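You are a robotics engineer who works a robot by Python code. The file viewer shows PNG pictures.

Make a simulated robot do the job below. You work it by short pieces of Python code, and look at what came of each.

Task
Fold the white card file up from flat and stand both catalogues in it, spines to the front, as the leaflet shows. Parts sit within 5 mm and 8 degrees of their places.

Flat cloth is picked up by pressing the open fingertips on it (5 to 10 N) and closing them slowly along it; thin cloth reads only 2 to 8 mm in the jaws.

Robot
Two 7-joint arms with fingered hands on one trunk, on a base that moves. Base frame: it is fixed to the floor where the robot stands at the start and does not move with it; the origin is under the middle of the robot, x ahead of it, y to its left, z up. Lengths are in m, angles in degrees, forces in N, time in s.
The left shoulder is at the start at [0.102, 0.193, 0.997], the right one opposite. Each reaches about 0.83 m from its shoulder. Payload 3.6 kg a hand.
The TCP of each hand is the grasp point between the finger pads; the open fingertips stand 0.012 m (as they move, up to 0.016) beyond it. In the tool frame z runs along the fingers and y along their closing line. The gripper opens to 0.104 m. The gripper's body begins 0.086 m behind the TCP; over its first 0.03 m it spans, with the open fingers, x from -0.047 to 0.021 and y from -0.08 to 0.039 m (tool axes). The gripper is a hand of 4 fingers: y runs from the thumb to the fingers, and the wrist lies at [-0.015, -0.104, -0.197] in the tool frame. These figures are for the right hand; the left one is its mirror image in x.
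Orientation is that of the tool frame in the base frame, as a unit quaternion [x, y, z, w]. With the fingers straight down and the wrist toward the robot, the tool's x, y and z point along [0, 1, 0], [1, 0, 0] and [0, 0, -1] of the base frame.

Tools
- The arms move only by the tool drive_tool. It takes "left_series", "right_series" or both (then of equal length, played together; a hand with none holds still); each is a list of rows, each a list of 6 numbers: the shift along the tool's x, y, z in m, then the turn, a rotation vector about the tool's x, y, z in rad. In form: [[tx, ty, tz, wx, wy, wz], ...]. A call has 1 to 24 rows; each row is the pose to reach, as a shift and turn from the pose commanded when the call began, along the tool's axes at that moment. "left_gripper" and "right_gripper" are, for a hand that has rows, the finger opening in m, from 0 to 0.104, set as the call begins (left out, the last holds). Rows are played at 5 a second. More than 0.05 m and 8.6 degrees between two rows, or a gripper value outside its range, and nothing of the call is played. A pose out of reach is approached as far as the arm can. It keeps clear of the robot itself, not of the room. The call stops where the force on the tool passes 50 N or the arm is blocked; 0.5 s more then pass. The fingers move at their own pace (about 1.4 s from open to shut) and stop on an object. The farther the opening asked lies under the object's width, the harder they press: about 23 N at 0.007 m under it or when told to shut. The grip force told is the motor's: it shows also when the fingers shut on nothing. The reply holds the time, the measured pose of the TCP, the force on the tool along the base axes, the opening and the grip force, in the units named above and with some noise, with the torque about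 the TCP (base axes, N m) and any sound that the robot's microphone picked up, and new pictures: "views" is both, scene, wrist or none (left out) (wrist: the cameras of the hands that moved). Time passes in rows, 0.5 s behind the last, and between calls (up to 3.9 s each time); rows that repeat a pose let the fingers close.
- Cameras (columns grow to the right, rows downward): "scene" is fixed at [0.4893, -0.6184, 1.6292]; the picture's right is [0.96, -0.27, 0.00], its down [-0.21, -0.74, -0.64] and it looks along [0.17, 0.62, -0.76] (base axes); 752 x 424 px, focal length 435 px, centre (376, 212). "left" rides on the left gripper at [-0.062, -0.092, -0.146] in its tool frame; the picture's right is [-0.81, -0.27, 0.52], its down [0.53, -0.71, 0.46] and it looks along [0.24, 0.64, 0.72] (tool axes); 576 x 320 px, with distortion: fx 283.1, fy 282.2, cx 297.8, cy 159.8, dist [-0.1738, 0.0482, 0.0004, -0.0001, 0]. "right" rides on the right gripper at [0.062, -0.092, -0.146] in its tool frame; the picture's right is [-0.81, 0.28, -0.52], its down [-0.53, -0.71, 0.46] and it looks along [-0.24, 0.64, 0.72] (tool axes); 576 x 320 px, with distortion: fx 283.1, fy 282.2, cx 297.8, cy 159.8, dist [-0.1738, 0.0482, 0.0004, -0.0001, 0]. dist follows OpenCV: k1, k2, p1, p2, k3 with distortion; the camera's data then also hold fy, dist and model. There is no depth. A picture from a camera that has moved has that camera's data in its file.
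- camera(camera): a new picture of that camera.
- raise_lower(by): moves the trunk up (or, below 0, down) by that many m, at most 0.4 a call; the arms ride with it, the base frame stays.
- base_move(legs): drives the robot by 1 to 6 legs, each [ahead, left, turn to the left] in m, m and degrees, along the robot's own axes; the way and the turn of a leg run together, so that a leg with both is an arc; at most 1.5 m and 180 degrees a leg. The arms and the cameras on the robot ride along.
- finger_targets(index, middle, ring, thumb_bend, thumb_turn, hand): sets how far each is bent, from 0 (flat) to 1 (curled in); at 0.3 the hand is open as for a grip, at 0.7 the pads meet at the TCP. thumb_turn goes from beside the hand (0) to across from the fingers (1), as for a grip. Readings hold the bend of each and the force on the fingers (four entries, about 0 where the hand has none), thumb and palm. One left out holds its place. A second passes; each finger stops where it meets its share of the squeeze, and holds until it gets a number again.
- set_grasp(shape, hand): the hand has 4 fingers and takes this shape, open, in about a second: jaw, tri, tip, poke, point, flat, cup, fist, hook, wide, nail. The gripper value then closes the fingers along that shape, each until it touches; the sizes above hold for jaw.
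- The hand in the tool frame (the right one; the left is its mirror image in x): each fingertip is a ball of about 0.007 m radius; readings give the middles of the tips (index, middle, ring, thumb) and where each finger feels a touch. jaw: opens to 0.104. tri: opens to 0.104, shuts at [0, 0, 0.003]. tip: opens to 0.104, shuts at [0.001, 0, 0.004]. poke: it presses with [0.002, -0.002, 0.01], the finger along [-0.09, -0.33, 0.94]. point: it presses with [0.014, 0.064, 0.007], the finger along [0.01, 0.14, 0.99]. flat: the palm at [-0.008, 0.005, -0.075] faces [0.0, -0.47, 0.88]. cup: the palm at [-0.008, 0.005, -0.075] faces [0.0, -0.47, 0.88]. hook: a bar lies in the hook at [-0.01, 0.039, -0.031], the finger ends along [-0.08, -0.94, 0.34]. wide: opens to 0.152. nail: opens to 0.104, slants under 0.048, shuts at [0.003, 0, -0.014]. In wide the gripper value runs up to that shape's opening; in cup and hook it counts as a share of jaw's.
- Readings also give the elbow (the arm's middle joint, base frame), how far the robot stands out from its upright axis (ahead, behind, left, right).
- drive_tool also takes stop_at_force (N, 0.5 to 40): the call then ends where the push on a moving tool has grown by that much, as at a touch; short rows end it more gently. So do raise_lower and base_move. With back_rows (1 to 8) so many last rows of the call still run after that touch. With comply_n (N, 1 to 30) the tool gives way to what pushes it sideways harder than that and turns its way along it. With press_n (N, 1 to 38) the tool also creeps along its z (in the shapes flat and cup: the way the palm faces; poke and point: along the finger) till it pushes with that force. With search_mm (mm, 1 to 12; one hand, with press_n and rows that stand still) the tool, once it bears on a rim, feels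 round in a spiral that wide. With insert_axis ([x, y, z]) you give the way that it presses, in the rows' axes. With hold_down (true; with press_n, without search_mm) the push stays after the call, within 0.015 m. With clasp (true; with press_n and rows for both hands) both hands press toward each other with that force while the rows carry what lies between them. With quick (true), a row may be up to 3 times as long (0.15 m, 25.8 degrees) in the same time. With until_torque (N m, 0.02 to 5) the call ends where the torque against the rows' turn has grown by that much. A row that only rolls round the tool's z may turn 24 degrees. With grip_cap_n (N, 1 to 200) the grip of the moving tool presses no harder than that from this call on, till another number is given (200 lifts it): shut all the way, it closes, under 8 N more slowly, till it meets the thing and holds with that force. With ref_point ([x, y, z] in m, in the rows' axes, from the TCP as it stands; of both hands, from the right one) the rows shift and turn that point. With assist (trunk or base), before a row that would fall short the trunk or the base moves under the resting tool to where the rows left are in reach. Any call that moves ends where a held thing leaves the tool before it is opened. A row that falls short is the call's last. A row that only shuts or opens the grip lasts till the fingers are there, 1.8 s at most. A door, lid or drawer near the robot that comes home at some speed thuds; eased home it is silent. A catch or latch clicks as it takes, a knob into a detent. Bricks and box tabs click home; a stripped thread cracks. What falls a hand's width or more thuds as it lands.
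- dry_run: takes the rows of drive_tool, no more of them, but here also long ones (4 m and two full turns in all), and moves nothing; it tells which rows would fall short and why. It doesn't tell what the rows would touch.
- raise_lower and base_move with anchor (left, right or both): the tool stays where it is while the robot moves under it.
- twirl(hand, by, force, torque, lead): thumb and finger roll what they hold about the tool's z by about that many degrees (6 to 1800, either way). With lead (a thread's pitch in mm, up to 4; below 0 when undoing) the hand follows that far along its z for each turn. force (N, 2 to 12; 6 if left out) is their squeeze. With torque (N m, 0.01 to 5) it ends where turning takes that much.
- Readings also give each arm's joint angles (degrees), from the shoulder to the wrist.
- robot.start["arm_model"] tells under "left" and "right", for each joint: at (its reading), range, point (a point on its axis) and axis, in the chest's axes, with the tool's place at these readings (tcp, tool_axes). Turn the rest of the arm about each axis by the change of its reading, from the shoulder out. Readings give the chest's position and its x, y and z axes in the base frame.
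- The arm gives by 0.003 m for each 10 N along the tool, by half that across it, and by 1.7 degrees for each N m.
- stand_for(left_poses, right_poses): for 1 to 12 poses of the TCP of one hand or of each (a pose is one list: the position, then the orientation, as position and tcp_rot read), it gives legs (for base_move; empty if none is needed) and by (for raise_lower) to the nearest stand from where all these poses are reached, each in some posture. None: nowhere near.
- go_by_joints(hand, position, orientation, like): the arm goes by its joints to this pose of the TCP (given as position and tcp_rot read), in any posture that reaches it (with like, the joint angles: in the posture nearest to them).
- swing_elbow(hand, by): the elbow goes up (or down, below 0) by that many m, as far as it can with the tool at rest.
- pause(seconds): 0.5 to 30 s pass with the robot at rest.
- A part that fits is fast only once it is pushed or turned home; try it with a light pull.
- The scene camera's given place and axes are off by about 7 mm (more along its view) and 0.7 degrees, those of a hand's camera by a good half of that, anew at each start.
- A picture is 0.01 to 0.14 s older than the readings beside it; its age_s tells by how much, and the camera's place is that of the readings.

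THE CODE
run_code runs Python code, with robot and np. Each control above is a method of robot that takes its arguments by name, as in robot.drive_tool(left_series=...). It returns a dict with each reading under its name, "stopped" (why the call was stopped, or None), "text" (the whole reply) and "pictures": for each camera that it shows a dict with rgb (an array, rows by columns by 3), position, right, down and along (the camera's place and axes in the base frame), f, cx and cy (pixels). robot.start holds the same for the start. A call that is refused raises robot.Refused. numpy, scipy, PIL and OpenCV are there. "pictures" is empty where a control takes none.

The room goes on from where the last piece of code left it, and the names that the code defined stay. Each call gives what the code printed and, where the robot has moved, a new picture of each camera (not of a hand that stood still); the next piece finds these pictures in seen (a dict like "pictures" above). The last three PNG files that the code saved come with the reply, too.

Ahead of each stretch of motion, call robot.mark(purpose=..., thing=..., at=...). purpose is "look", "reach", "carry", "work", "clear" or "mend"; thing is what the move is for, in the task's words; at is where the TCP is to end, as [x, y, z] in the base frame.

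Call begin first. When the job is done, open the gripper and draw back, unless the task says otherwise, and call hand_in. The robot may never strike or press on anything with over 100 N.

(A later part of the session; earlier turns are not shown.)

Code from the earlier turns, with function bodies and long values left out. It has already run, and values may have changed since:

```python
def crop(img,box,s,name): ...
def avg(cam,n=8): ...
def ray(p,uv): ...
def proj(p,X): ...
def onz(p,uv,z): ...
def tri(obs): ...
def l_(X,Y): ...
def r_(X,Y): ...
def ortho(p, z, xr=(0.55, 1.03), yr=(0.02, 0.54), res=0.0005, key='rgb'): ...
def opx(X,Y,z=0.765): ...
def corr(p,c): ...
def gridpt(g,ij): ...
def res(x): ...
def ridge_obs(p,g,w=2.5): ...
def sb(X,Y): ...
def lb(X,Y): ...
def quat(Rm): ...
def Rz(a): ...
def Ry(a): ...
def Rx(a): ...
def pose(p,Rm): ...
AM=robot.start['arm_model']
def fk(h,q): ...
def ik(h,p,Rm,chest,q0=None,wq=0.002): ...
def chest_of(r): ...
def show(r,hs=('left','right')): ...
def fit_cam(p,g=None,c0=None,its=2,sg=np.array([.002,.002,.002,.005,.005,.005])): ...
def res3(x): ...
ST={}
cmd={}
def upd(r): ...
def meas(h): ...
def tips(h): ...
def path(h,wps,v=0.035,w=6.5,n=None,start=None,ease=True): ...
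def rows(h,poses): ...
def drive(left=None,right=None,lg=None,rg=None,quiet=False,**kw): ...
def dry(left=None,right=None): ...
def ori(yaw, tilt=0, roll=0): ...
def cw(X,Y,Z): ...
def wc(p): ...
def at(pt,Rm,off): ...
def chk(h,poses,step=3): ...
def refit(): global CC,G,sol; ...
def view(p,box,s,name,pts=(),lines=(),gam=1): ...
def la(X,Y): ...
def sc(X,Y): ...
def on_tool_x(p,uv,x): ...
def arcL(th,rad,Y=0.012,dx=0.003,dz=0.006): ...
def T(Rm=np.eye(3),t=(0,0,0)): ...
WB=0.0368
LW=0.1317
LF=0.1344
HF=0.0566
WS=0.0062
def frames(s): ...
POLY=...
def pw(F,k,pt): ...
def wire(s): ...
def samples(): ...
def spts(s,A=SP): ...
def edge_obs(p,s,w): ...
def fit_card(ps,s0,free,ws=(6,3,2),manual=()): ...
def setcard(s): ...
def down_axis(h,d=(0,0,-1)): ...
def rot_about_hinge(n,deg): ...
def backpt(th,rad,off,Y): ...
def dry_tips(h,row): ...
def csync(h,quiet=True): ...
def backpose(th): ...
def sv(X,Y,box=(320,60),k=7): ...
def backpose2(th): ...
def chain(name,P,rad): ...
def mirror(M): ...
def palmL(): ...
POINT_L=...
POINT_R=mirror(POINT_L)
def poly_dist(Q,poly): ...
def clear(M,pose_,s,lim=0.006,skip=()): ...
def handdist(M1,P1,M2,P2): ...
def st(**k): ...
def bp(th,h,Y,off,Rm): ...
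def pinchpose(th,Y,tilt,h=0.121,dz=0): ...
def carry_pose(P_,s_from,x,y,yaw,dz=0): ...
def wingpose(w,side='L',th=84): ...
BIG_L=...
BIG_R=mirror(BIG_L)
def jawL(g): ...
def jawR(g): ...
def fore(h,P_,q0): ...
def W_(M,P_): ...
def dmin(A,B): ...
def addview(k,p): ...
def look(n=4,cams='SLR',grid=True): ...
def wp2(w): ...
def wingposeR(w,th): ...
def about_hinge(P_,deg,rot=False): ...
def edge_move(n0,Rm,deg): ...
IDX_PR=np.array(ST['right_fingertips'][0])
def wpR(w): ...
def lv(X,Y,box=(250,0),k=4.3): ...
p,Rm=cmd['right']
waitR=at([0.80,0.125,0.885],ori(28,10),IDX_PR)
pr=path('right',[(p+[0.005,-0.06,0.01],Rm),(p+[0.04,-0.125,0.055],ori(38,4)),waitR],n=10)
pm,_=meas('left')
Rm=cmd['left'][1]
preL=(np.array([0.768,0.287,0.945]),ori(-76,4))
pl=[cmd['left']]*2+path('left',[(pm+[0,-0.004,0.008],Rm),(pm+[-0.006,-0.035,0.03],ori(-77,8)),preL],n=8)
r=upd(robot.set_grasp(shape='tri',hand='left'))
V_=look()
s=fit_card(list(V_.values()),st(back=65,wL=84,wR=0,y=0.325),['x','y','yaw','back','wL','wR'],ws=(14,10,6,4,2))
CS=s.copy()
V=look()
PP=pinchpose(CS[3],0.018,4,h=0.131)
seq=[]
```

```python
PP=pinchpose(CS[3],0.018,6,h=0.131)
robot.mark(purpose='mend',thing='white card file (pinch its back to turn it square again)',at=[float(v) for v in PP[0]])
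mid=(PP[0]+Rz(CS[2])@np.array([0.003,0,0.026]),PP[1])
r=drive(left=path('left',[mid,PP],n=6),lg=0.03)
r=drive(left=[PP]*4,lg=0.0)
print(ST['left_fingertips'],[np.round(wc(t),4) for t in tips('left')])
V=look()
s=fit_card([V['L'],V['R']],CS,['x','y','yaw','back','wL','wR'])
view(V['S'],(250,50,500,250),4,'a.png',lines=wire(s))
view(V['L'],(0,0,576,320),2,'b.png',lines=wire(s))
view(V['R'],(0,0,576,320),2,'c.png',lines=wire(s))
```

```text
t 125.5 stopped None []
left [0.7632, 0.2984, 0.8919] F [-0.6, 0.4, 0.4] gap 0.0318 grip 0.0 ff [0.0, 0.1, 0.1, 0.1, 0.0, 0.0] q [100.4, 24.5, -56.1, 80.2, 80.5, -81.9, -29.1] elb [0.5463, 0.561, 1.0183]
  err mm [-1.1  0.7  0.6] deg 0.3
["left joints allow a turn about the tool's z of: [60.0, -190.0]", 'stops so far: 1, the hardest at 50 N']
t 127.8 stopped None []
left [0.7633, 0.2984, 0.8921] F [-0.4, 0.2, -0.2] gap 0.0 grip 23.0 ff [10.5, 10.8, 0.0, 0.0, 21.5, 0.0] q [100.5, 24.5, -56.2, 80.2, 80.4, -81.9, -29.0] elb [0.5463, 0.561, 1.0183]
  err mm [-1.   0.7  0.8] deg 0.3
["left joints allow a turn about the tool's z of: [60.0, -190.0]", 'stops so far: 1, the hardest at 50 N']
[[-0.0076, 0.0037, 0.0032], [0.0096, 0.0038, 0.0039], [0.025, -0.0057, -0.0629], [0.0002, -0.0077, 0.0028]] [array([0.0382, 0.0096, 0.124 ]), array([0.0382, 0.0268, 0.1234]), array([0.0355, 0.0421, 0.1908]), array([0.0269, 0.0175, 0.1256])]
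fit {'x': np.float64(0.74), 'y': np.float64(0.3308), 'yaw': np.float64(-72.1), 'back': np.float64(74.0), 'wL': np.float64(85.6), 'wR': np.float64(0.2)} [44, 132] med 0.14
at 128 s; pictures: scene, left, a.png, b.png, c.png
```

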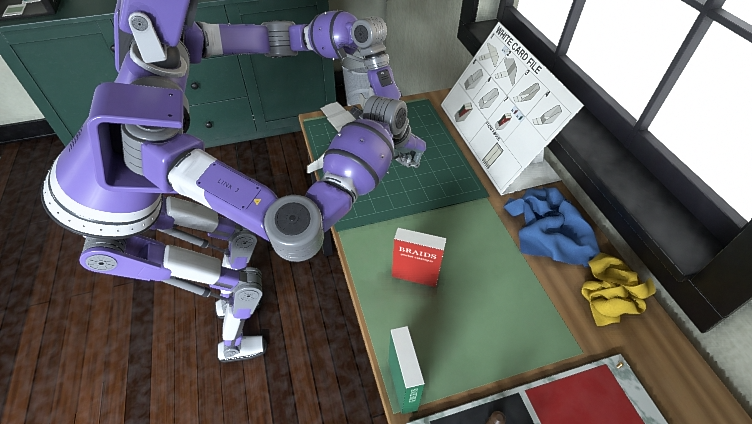

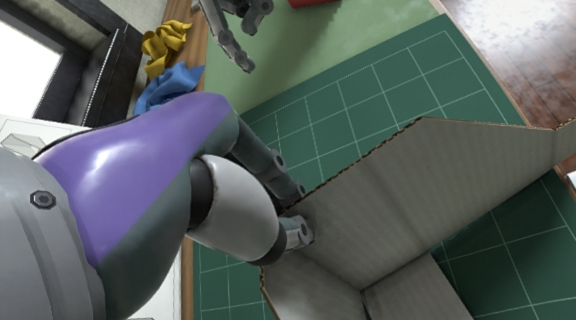

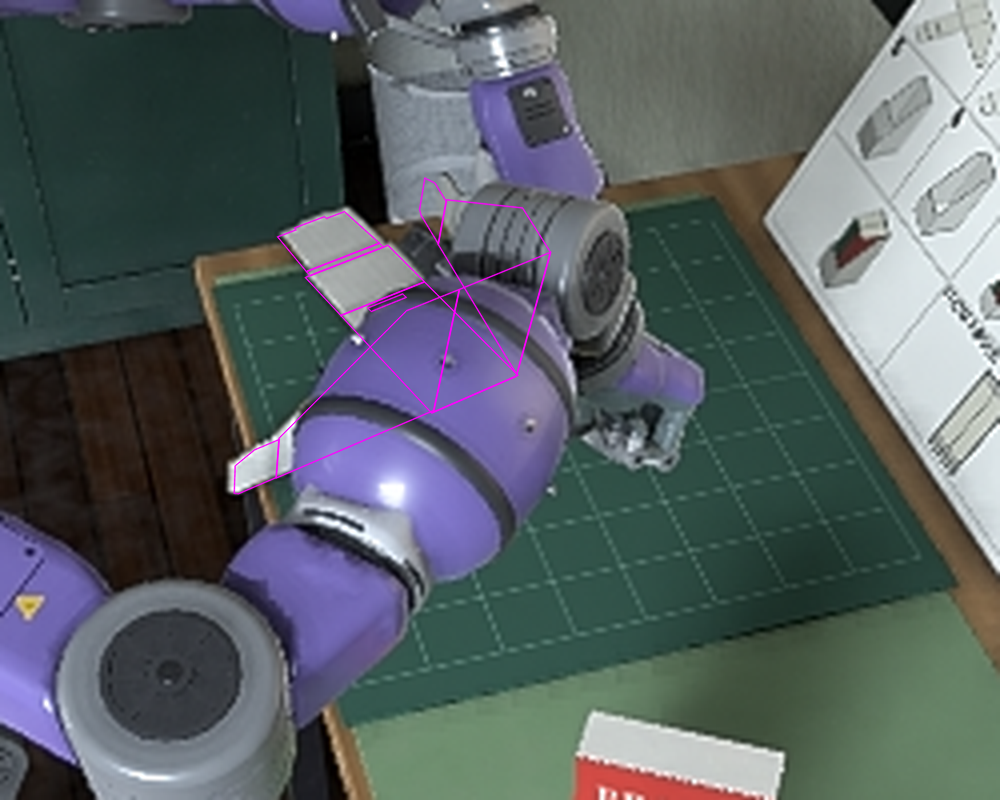

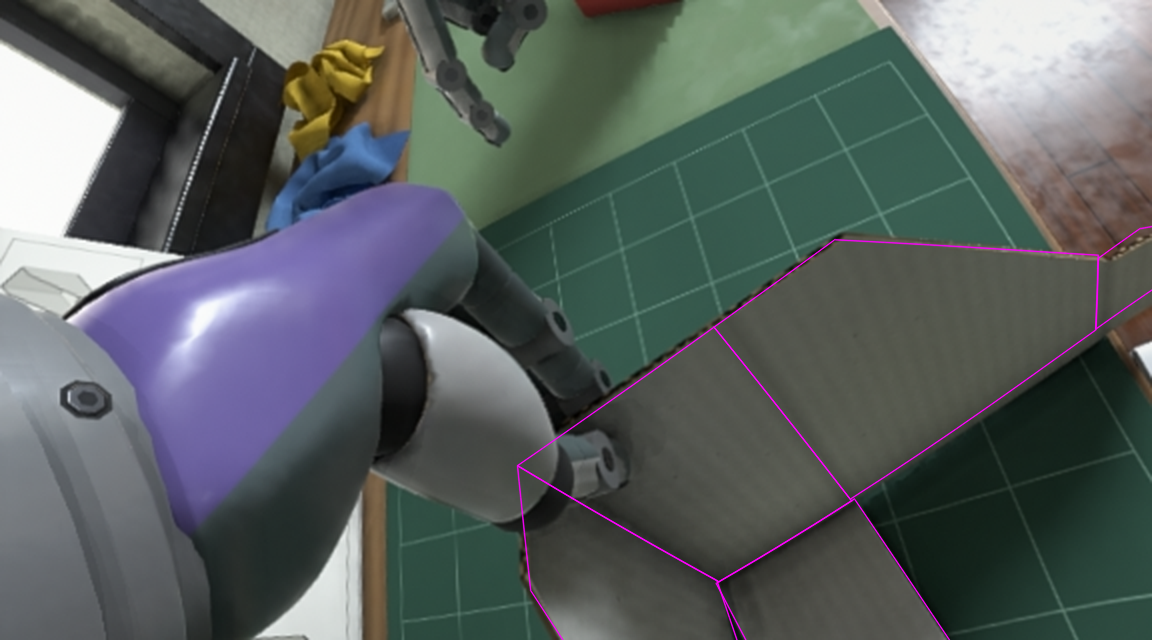

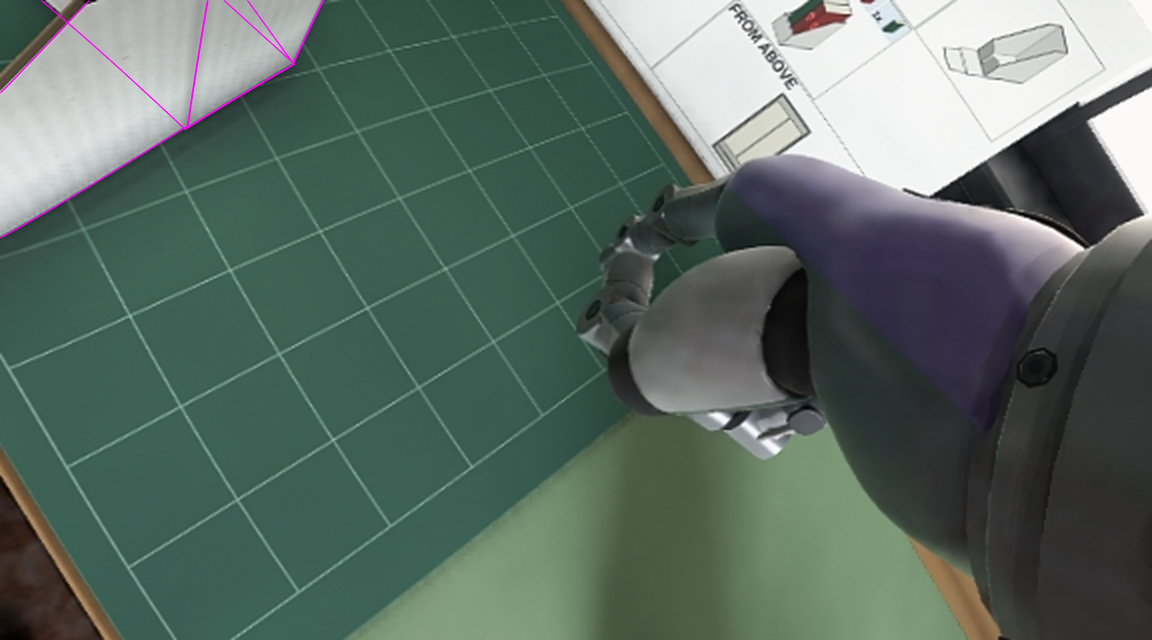

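```python
CS=s.copy(); setcard(CS)
P0=cmd['left']; seq=[]
for u,dz in zip(np.linspace(0,1,9)[1:],[.003,.004,.004,.004,.004,.004,.003,0]):
    x=np.interp(u,[0,1],[CS[0],0.778]); y=np.interp(u,[0,1],[CS[1],0.29]); yw=np.interp(u,[0,1],[CS[2],1])
    seq.append(carry_pose(P0,CS,x,y,yw,dz))
robot.mark(purpose='mend',thing='white card file (turn it square again)',at=[float(v) for v in seq[-1][0]])
r=drive(left=path('left',seq,n=16))
s0=st(x=0.778,y=0.29,yaw=1)
V=look()
s=fit_card([V['L'],V['R'],V['S']],s0,['x','y','yaw','back','wL','wR'],ws=(10,6,3,2))
view(V['S'],(250,50,500,250),4,'a.png',lines=wire(s))
view(V['L'],(0,0,576,320),2,'b.png',lines=wire(s))
view(V['R'],(0,0,576,320),2,'c.png',lines=wire(s))
```

```text
t 131.7 stopped None []
left [0.8182, 0.3043, 0.8929] F [0.5, 0.4, 1.5] gap 0.0 grip 22.7 ff [10.6, 12.1, 0.0, 0.0, 22.9, 0.0] q [101.5, 19.4, -60.1, 83.1, 43.1, -88.5, 47.8] elb [0.5553, 0.5338, 1.0153]
  err mm [1.5 0.7 1.6] deg 0.1
["left joints allow a turn about the tool's z of: [90.0, -80.0]", 'stops so far: 1, the hardest at 50 N']
fit {'x': np.float64(0.7823), 'y': np.float64(0.2915), 'yaw': np.float64(-5.6), 'back': np.float64(74.4), 'wL': np.float64(81.8), 'wR': np.float64(0.4)} [96, 235, 160] med 0.29
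at 132 s; pictures: scene, left, a.png, b.png, c.png
```

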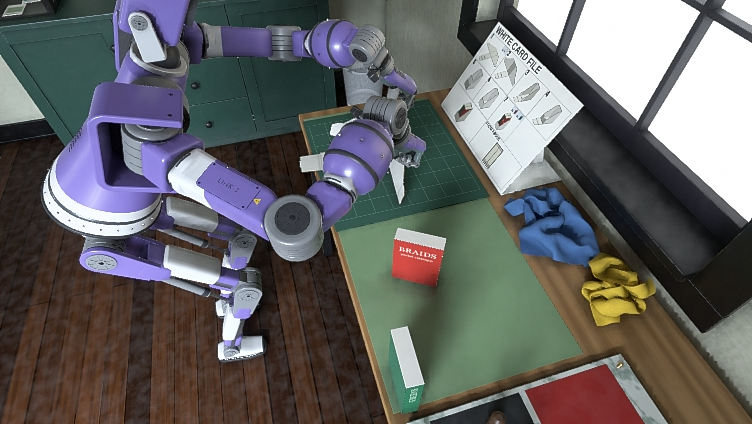

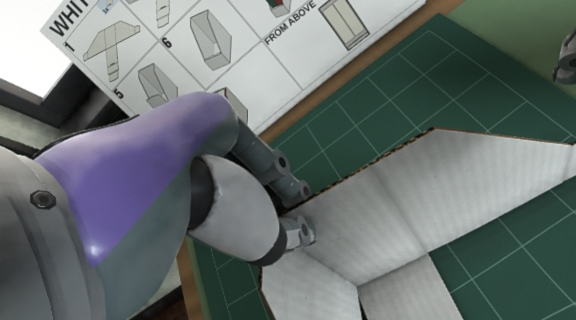

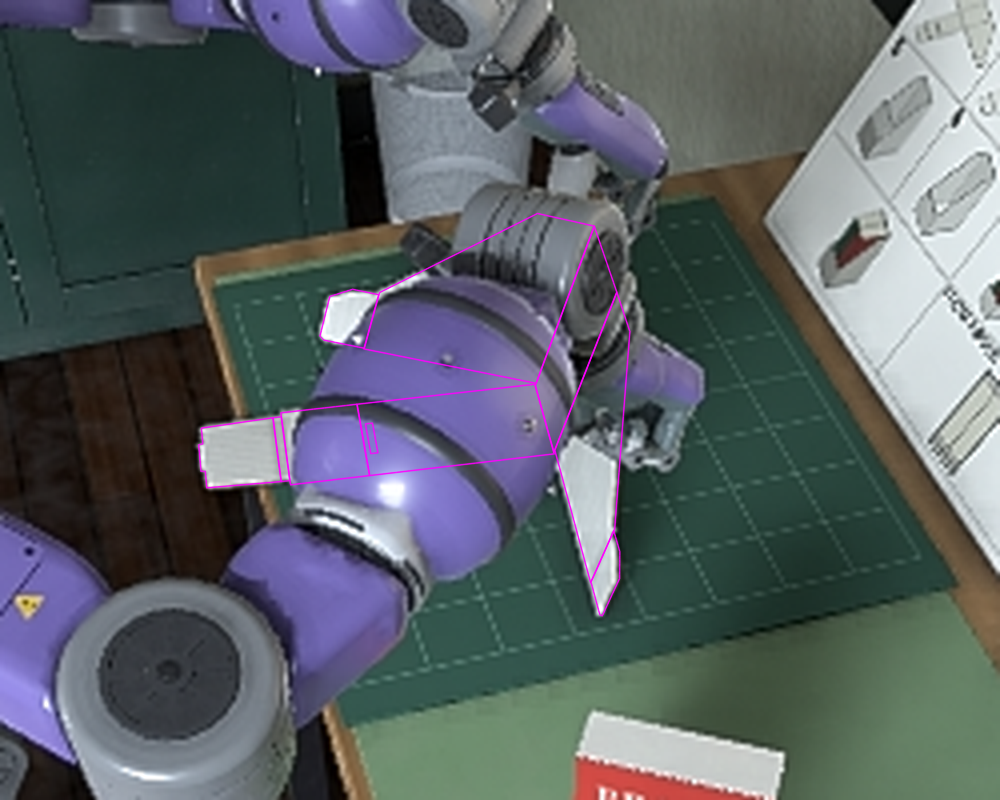

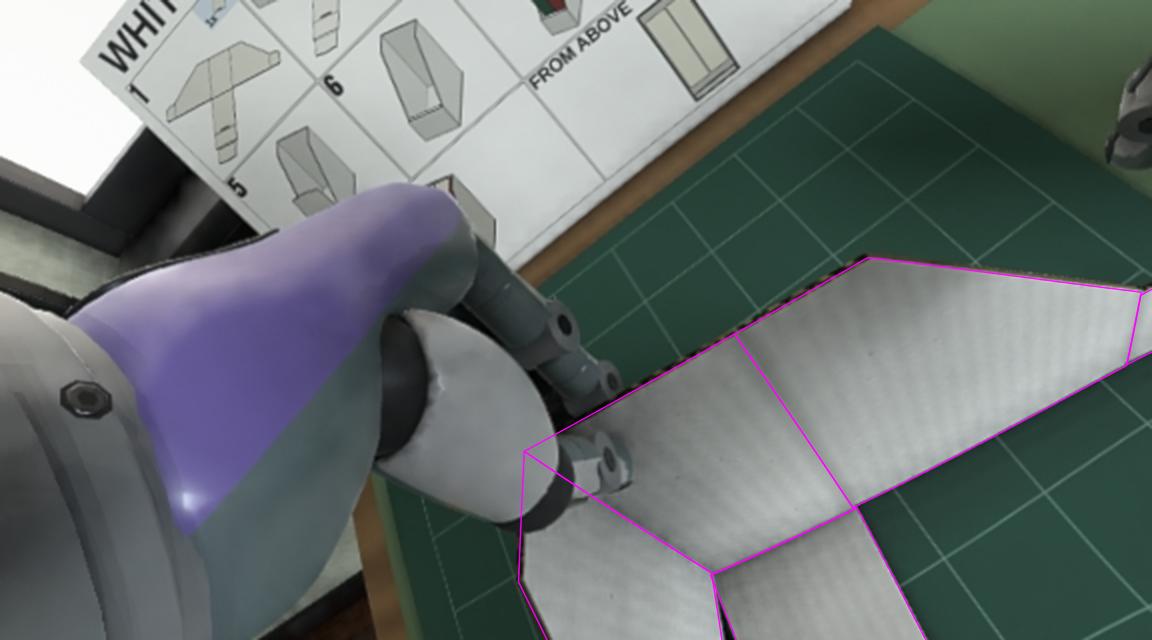

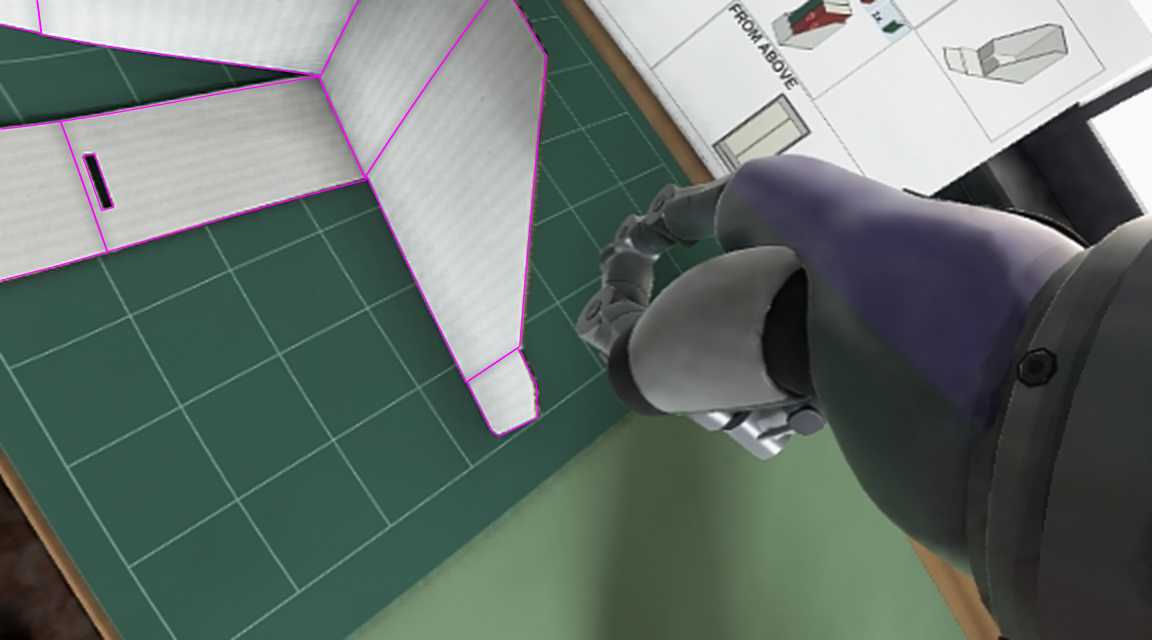

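```python
CS=s.copy(); setcard(CS)
def ride(P_,s1,s2,k='back'):
    A=frames(s2)[k]@np.linalg.inv(frames(s1)[k]); return (A[:3,:3]@P_[0]+A[:3,3],A[:3,:3]@P_[1])
s2=st(yaw=2,back=83,x=0.780,y=0.290)
PL=ride(cmd['left'],CS,s2)
PL=(PL[0],Rz(2)@PL[1])
CS_old=CS.copy(); CS=s2.copy(); setcard(CS)
Pw=wpR(-9)
pr=path('right',[(Pw[0]*0.5+cmd['right'][0]*0.5+np.array([0.012,0,0.012]),Pw[1]),Pw],n=7)
pl=path('left',[PL],n=5)
for i,p in enumerate(pr):
    print(np.round(p[0],3),clear(POINT_R,p,CS,0.015),clear(POINT_R,p,CS_old,0.015),handdist(BIG_L,PL,BIG_R,p))
chk('right',pr); chk('left',pl)
ws=list(range(-5,171,10))
for w in ws:
    P_,s_=wingposeR(w,83)
    print(w,np.round(P_[0],3),clear(POINT_R,P_,s_,0.006),handdist(BIG_L,PL,BIG_R,P_),clear(jawL(0.0),PL,s_,0.004,skip=('back',)))
chk('right',[wpR(w) for w in ws],2)
```

```text
[0.76  0.086 0.89 ] {} {} 70
[0.769 0.089 0.881] {} {} 62
[0.773 0.093 0.87 ] {} {} 57
[0.772 0.096 0.857] {} {} 55
[0.772 0.098 0.844] {} {} 56
[0.771 0.1   0.831] {'th2-wR': 7.9} {'th2-wR': 10.7} 58
[0.769 0.102 0.821] {'th2-wR': -0.7} {'th2-wR': 2.4} 62
right 0 [0.76  0.086 0.89 ] [ 103.   47.  -65.   97. -110.   77. -160.] 0.0 elb [ 0.49 -0.14  1.05] wr [0.71 0.04 1.1 ]
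right 3 [0.772 0.096 0.857] [ 101.   44.  -67.   94. -115.   73. -157.] 0.0 elb [ 0.5  -0.13  1.03] wr [0.72 0.05 1.07]
right 6 [0.769 0.102 0.821] [  97.   44.  -69.   94. -118.   70. -156.] 0.0 elb [ 0.49 -0.13  1.02] wr [0.71 0.06 1.03]
left 0 [0.813 0.304 0.892] [101.  20. -60.  87.  41. -89.  51.] 0.0 elb [0.55 0.54 1.01] wr [0.72 0.32 1.1 ]
left 3 [0.797 0.306 0.894] [ 98.  22. -62.  96.  33. -93.  62.] 0.0 elb [0.54 0.55 1.  ] wr [0.69 0.31 1.09]
left 4 [0.793 0.306 0.895] [ 98.  23. -62.  98.  31. -94.  65.] 0.0 elb [0.54 0.55 1.  ] wr [0.68 0.31 1.09]
-5 [0.761 0.1   0.822] {'idx1-wR': -2.2, 'idx2-wR': -1.3} 65 {'ring2-wL': -0.4, 'mid2-wL': 2.8}
5 [0.742 0.096 0.824] {'idx1-wR': -1.5, 'idx2-wR': -0.9} 76 {'ring2-wL': -0.4, 'mid2-wL': 2.8}
15 [0.724 0.094 0.825] {'idx1-wR': -0.9, 'idx2-wR': -0.5} 91 {'ring2-wL': -0.4, 'mid2-wL': 2.8}
25 [0.706 0.096 0.827] {'idx1-wR': -0.1, 'idx2-wR': 0.0} 104 {'ring2-wL': -0.4, 'mid2-wL': 2.8}
35 [0.69  0.101 0.828] {'idx2-wR': 0.7, 'idx1-wR': 0.7} 113 {'ring2-wL': -0.4, 'mid2-wL': 2.8}
45 [0.675 0.11  0.829] {'idx2-wR': 1.4, 'idx1-wR': 1.7} 113 {'ring2-wL': -0.4, 'mid2-wL': 2.8}
55 [0.663 0.122 0.83 ] {'idx2-wR': 2.2, 'idx1-wR': 2.5} 111 {'ring2-wL': -0.4, 'mid2-wL': 2.8}
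65 [0.653 0.137 0.829] {'idx2-wR': 2.9, 'idx1-wR': 3.4} 107 {'ring2-wL': -0.4, 'mid2-wL': 2.8}
75 [0.646 0.155 0.826] {'idx2-wR': 3.5, 'idx1-wR': 4.6} 104 {'ring2-wL': -0.4, 'mid2-wL': 2.8}
85 [0.642 0.174 0.824] {'idx2-wR': 3.4, 'idx1-wR': 5.8} 100 {'ring2-wL': -0.4, 'mid2-wL': 2.8}
95 [0.642 0.193 0.82 ] {'idx2-wR': 3.4} 94 {'ring2-wL': -0.4, 'mid2-wL': 2.8}
105 [0.643 0.214 0.817] {'idx2-wR': 3.3} 89 {'ring2-wL': -0.4, 'mid2-wL': 2.8}
115 [0.647 0.234 0.813] {'idx2-wR': 3.1} 82 {'ring2-wL': -0.4, 'mid2-wL': 2.8}
125 [0.653 0.254 0.809] {'idx2-wR': 2.9} 72 {'ring2-wL': -0.4, 'mid2-wL': 2.8}
135 [0.663 0.272 0.805] {'idx2-wR': 2.6, 'idx2-wL': 4.4} 63 {'ring2-wL': -0.4, 'mid2-wL': 2.8}
145 [0.676 0.288 0.802] {'idx2-wL': -7.6, 'idx1-wL': -5.5, 'idx2-wR': 2.3, 'idx0-wL': 4.5} 54 {'ring2-wL': -0.4, 'mid2-wL': 2.8, 'th2-wR': 2.9}
155 [0.69  0.301 0.799] {'idx0-wL': -8.6, 'idx1-wL': -5.3, 'th2-wL': -4.7, 'idx2-wR': 2.0, 'idx2-wL': 4.4} 45 {'th2-wR': -2.6, 'ring2-wL': -0.4, 'mid2-wL': 2.8}
165 [0.705 0.313 0.797] {'th2-wL': -8.7, 'idx0-wL': -8.3, 'palm0-wL': -6.4, 'th1-wL': -2.8, 'idx2-wR': 1.7, 'mid1-wL': 4.1, 'mid0-wL': 4.2} 35 {'th2-wR': -7.7, 'ring2-wL': -0.4, 'mid2-wL': 2.8}
right 0 [0.761 0.1   0.822] [  97.   45.  -68.   96. -118.   70. -155.] 0.0 elb [ 0.49 -0.13  1.02] wr [0.7  0.06 1.03]
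right 2 [0.724 0.094 0.825] [  95.   51.  -68.  106. -117.   69. -157.] 0.0 elb [ 0.46 -0.16  1.02] wr [0.67 0.05 1.04]
right 4 [0.69  0.101 0.828] [  93.   55.  -68.  114. -116.   67. -159.] 0.0 elb [ 0.45 -0.17  1.02] wr [0.64 0.04 1.04]
right 6 [0.663 0.122 0.83 ] [  92.   56.  -68.  119. -115.   65. -161.] 0.0 elb [ 0.44 -0.18  1.02] wr [0.61 0.06 1.04]
right 8 [0.646 0.155 0.826] [  90.   55.  -69.  124. -119.   62. -160.] 0.0 elb [ 0.44 -0.17  1.01] wr [0.59 0.07 1.03]
right 10 [0.642 0.193 0.82 ] [  88.   52.  -70.  124. -124.   58. -160.] 0.0 elb [ 0.45 -0.16  1.  ] wr [0.58 0.1  1.01]
right 12 [0.647 0.234 0.813] [  84.   46.  -70.  124. -134.   57. -153.] 0.0 elb [ 0.46 -0.14  0.97] wr [0.58 0.13 1.  ]
right 14 [0.663 0.272 0.805] [  82.   38.  -70.  120. -143.   58. -148.] 0.0 elb [ 0.47 -0.1   0.95] wr [0.58 0.16 0.98]
right 16 [0.69  0.301 0.799] [  82.   31.  -70.  113. -149.   58. -144.] 0.0 elb [ 0.49 -0.07  0.94] wr [0.59 0.19 0.97]
right 17 [0.705 0.313 0.797] [  82.   28.  -69.  110. -152.   60. -141.] 0.0 elb [ 0.49 -0.05  0.93] wr [0.6  0.21 0.97]
at 132 s; pictures: none, as the robot has not moved
```

```python
def wingposeR(w,th):
    s=st(back=th,wR=w); F=frames(s)
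    h=np.interp(w,[0,45,90,130],[0.051,0.048,0.044,0.040]); off=np.interp(w,[0,30,60,90],[0.011,0.010,0.009,0.008])
    c=pw(F,'wR',(h,-0.117,-off))
    Rm=ori(np.interp(w,[0,60,100,150,170],[28,42,50,42,35])+CS[2],np.interp(w,[0,60,110,150],[12,6,-6,-12]))
    return at(c,Rm,IDX_PR),s
for w0 in(-4,-6,-8):
    Pw=wpR(w0)
    for yw in(-3,0,2,4):
        print(w0,yw,clear(POINT_R,Pw,st(yaw=yw),0.012))
print([ (m[0],np.round(m[1],3),m[2]) for m in POINT_R if m[0].startswith('th')][-4:], ST['right_fingertips'])
```

```text
-4 -3 {'th2-wR': 7.2}
-4 0 {'th2-wR': 5.4}
-4 2 {'th2-wR': 6.7, 'idx1-wR': 8.1, 'idx2-wR': 8.6}
-4 4 {'idx1-wR': 2.9, 'idx2-wR': 3.2, 'idx2-eR': 9.2, 'th2-wR': 9.7}
-6 -3 {'th2-wR': 7.5}
-6 0 {'th2-wR': 4.9}
-6 2 {'th2-wR': 4.8, 'idx1-wR': 12.0}
-6 4 {'th2-wR': 6.7, 'idx1-wR': 6.7, 'idx2-wR': 7.3}
-8 -3 {'th2-wR': 7.9}
-8 0 {'th2-wR': 5.6}
-8 2 {'th2-wR': 3.8}
-8 4 {'th2-wR': 4.3, 'idx1-wR': 10.6, 'idx2-wR': 11.3}
[('th2', array([ 0.023,  0.016, -0.028]), np.float64(0.00775)), ('th2', array([ 0.021,  0.022, -0.027]), np.float64(0.0075)), ('th2', array([ 0.02 ,  0.027, -0.027]), np.float64(0.00725)), ('th2', array([ 0.019,  0.033, -0.026]), np.float64(0.007))] [[0.0139, 0.0619, 0.0002], [-0.0101, -0.0067, -0.0567], [-0.025, -0.0085, -0.0629], [0.0175, 0.0309, -0.0278]]
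at 132 s; pictures: none, as the robot has not moved
```

```python
Pw=wpR(-5)
pr=path('right',[(Pw[0]*0.5+cmd['right'][0]*0.5+np.array([0.012,0,0.012]),Pw[1]),Pw],n=7)
pl=path('left',[PL],n=6)
robot.mark(purpose='reach',thing='right side of the white card file',at=[float(v) for v in Pw[0]])
r=drive(left=pl,right=pr)
robot.mark(purpose='work',thing='white card file (hold it down by its back)',at=[float(v) for v in PL[0]])
r=drive(left=[cmd['left']]*5,press_n=8,hold_down=True,insert_axis=down_axis('left',Rz(CS[2])@np.array([-0.1,0,-1])))
V=look()
s=fit_card([V['L'],V['R'],V['S']],CS,['x','y','yaw','back','wL','wR'],ws=(10,6,3,2))
view(V['S'],(250,50,500,250),4,'a.png',lines=wire(s))
view(V['L'],(0,0,576,320),2,'b.png',lines=wire(s))
view(V['R'],(0,0,576,320),2,'c.png',lines=wire(s))
```

```text
t 133.5 stopped None []
left [0.7933, 0.3077, 0.8957] F [0.4, 2.4, 3.3] gap 0.0 grip 22.8 ff [11.0, 12.1, 0.0, 0.0, 23.3, 0.0] q [98.4, 23.0, -63.0, 97.8, 32.5, -93.7, 65.2] elb [0.543, 0.5497, 1.0039]
right [0.7662, 0.095, 0.8257] F [-0.3, -0.4, -0.3] gap 0.0957 grip 0.0 ff [0.0, 0.1, 0.0, 0.0, 0.0, 0.0] q [98.9, 43.8, -69.1, 91.3, -112.4, 70.2, -165.5] elb [0.4956, -0.1291, 1.0256]
  err mm [0.1 1.8 0.8] deg 0.3
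  err mm [-0.1  0.  -1.1] deg 0.2
["left joints allow a turn about the tool's z of: [130.0, -100.0]", "right joints allow a turn about the tool's z of: [150.0, 0.0]", 'stops so far: 1, the hardest at 50 N']
t 134.6 stopped None []
left [0.7939, 0.308, 0.8946] F [1.3, 2.7, 6.5] gap 0.0 grip 23.0 ff [11.4, 12.5, 0.1, 0.0, 24.0, 0.0] q [98.2, 23.1, -63.1, 97.9, 32.0, -93.6, 65.4] elb [0.5425, 0.5538, 1.0032]
  err mm [ 0.7  2.1 -0.3] deg 0.3
["left joints allow a turn about the tool's z of: [130.0, -100.0]", 'stops so far: 1, the hardest at 50 N']
fit {'x': np.float64(0.7762), 'y': np.float64(0.2897), 'yaw': np.float64(3.1), 'back': np.float64(81.2), 'wL': np.float64(82.3), 'wR': np.float64(0.4)} [94, 152, 206] med 0.25
at 135 s; pictures: scene, right, left, a.png, b.png, c.png
```

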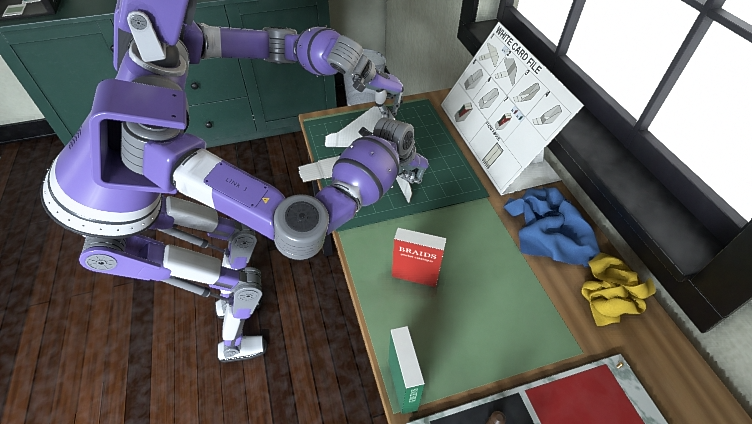

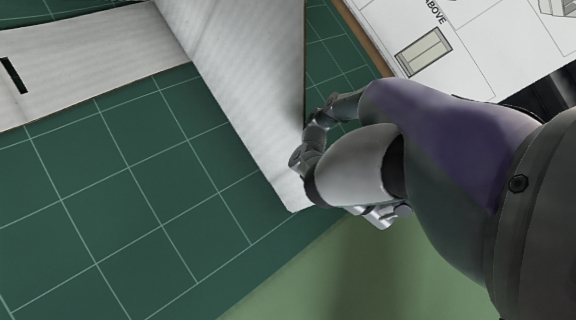

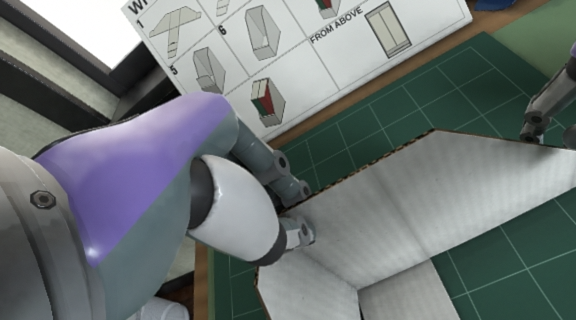

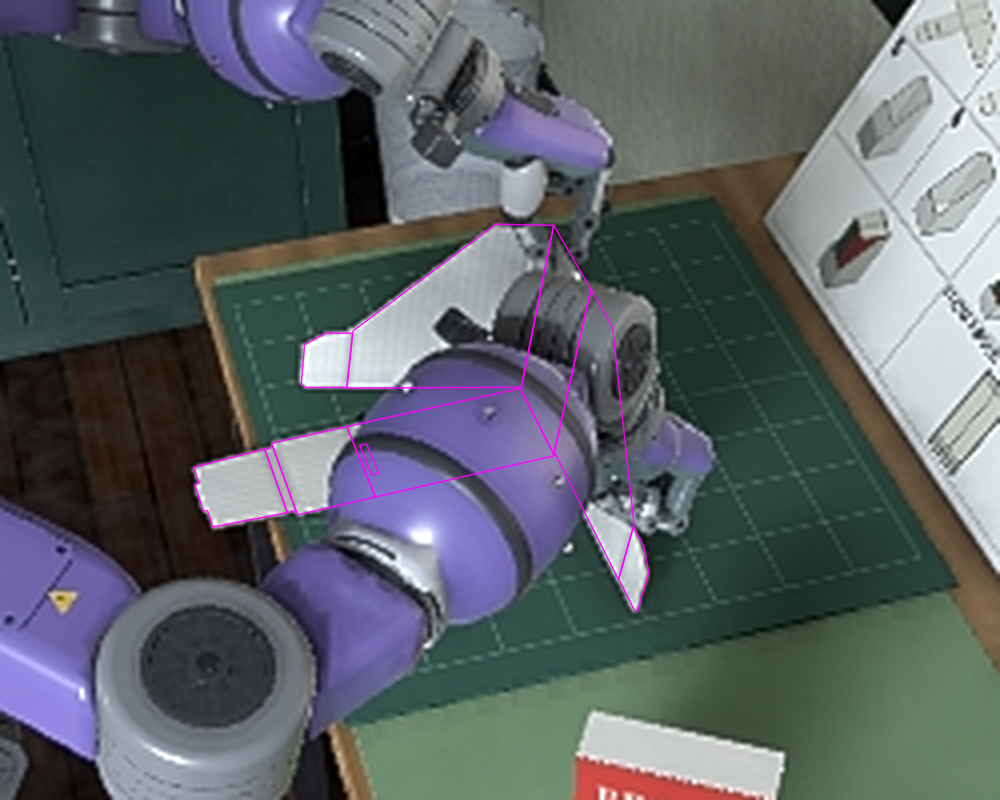

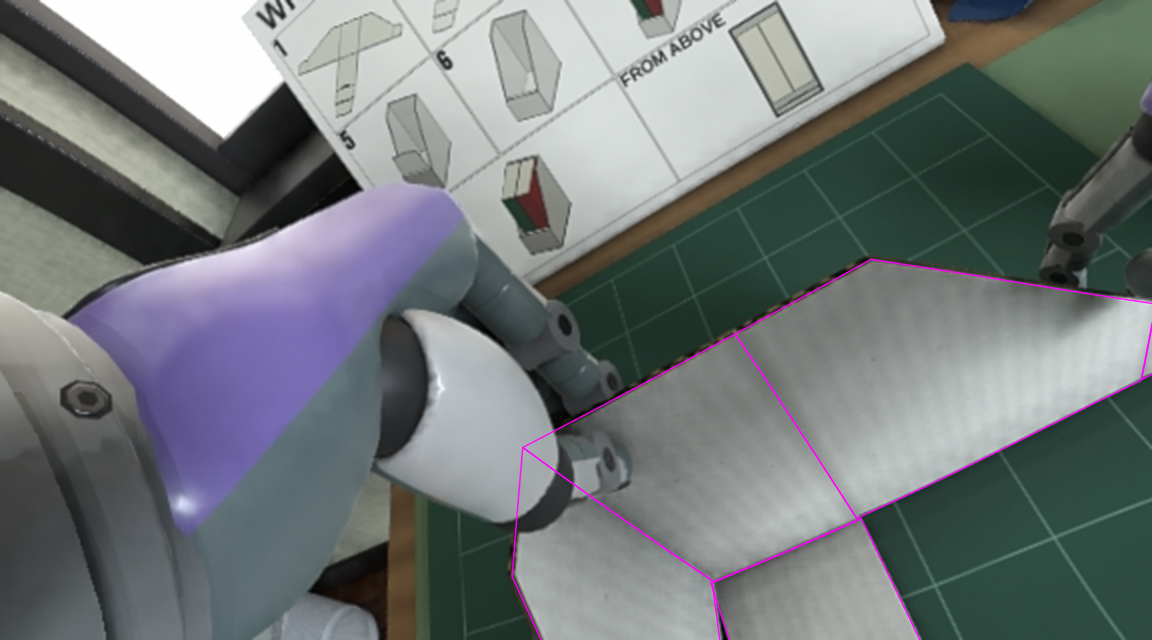

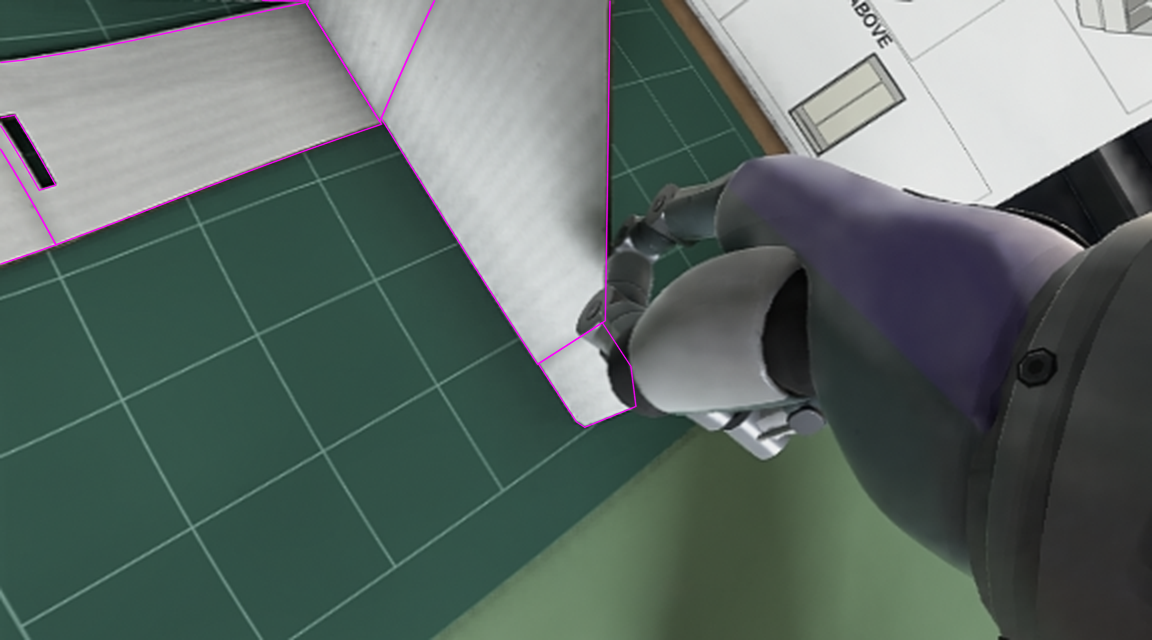

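```python
CS=s.copy(); setcard(CS)
ws=np.r_[3,np.linspace(12,105,9),112]
ps=[wpR(w) for w in ws]
robot.mark(purpose='work',thing='right side of the white card file (fold it forward)',at=[float(v) for v in wpR(155)[0]])
r=drive(right=ps)
print(ST['left_ft_force'],ST['left_position'])
V=look()
s=fit_card([V['L'],V['R'],V['S']],st(wR=112),['x','y','yaw','back','wL','wR'],ws=(10,6,3,2))
view(V['S'],(250,50,500,250),4,'a.png',lines=wire(s))
view(V['L'],(0,0,576,320),2,'b.png',lines=wire(s))
view(V['R'],(0,0,576,320),2,'c.png',lines=wire(s))
```

```text
t 137.3 stopped None []
right [0.6482, 0.2253, 0.8165] F [-0.4, -1.0, -0.1] gap 0.0957 grip 0.2 ff [0.8, 0.0, 0.0, 0.1, 0.1, 0.0] q [85.0, 47.2, -69.2, 123.4, -130.3, 56.3, -157.1] elb [0.4588, -0.1397, 0.9809]
  err mm [ 3.6 -0.2 -0.5] deg 0.2
["right joints allow a turn about the tool's z of: [130.0, -10.0]", 'stops so far: 1, the hardest at 50 N']
[0.5, 0.9, 7.5] [0.7946, 0.3049, 0.8951]
fit {'x': np.float64(0.7776), 'y': np.float64(0.2879), 'yaw': np.float64(1.0), 'back': np.float64(82.3), 'wL': np.float64(80.9), 'wR': np.float64(111.7)} [142, 146, 184] med 0.24
at 137 s; pictures: scene, right, a.png, b.png, c.png
```

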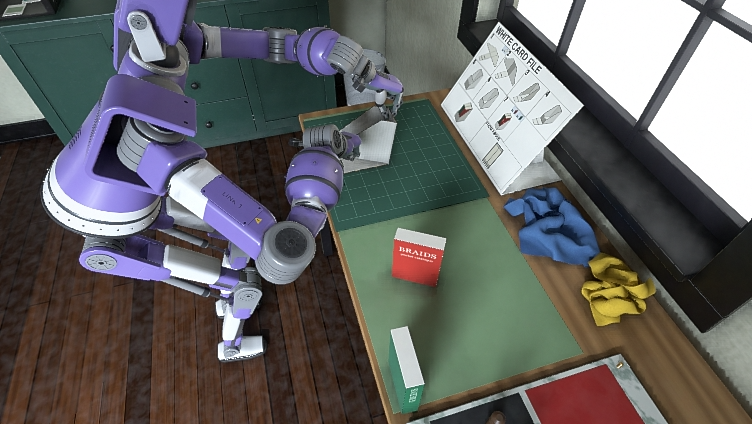

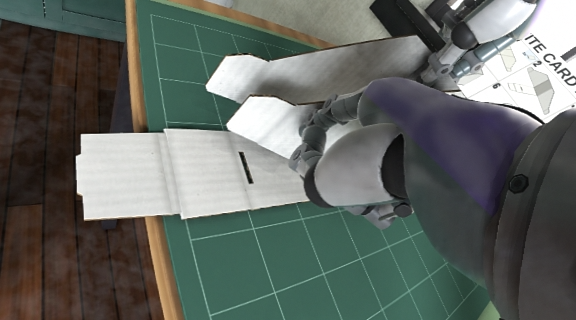

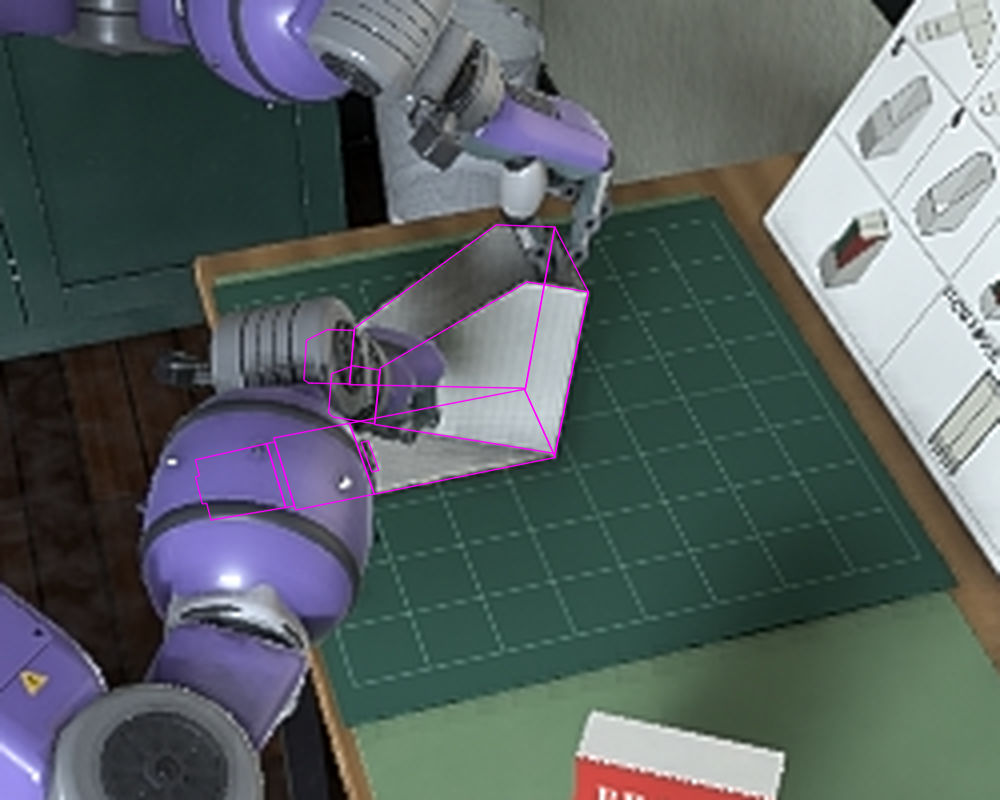

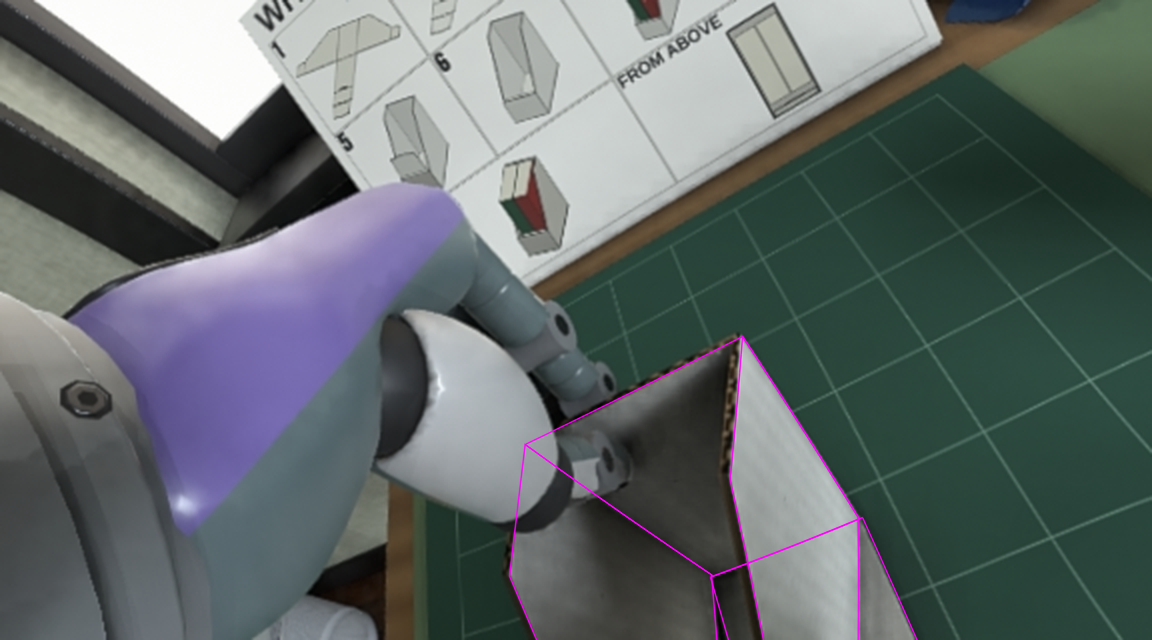

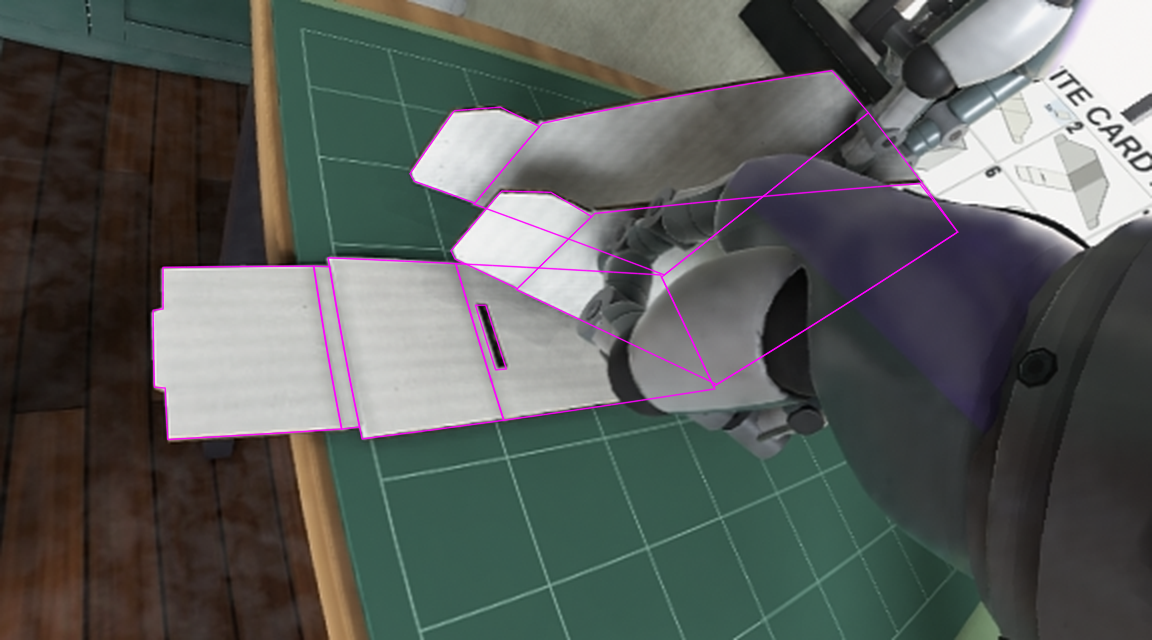

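```python
CS=s.copy(); setcard(CS)
ws=np.linspace(119,157,8)
ps=[wpR(w) for w in ws]
r=drive(right=ps,stop_at_force=3.5)
print(ST['left_ft_force'],ST['left_position'],ST['left_finger forces'])
V=look()
s=fit_card([V['L'],V['R'],V['S']],st(wR=155,wL=43),['x','y','yaw','back','wL','wR'],ws=(12,6,3,2))
view(V['S'],(250,50,500,250),4,'a.png',lines=wire(s))
view(V['L'],(0,0,576,320),2,'b.png',lines=wire(s))
view(V['R'],(0,0,576,320),2,'c.png',lines=wire(s))
```

```text
t 141.6 stopped None []
right [0.6916, 0.3032, 0.7992] F [-1.8, -0.3, -1.1] gap 0.0 grip 0.1 ff [1.6, 0.1, 0.0, 0.0, 0.1, 0.0] q [81.8, 31.0, -69.9, 113.3, -150.8, 59.3, -141.6] elb [0.4892, -0.0693, 0.9358]
  err mm [ 0.  -0.1  0. ] deg 0.1
["right joints allow a turn about the tool's z of: [80.0, -30.0]", 'stops so far: 1, the hardest at 50 N']
[2.2, 1.9, 7.5] [0.7948, 0.3071, 0.8943] [14.0, 14.4, 0.0, 0.1, 29.1, 0.0]
fit {'x': np.float64(0.777), 'y': np.float64(0.2869), 'yaw': np.float64(0.3), 'back': np.float64(81.8), 'wL': np.float64(36.8), 'wR': np.float64(158.2)} [139, 189, 215] med 0.26
at 142 s; pictures: scene, right, a.png, b.png, c.png
```

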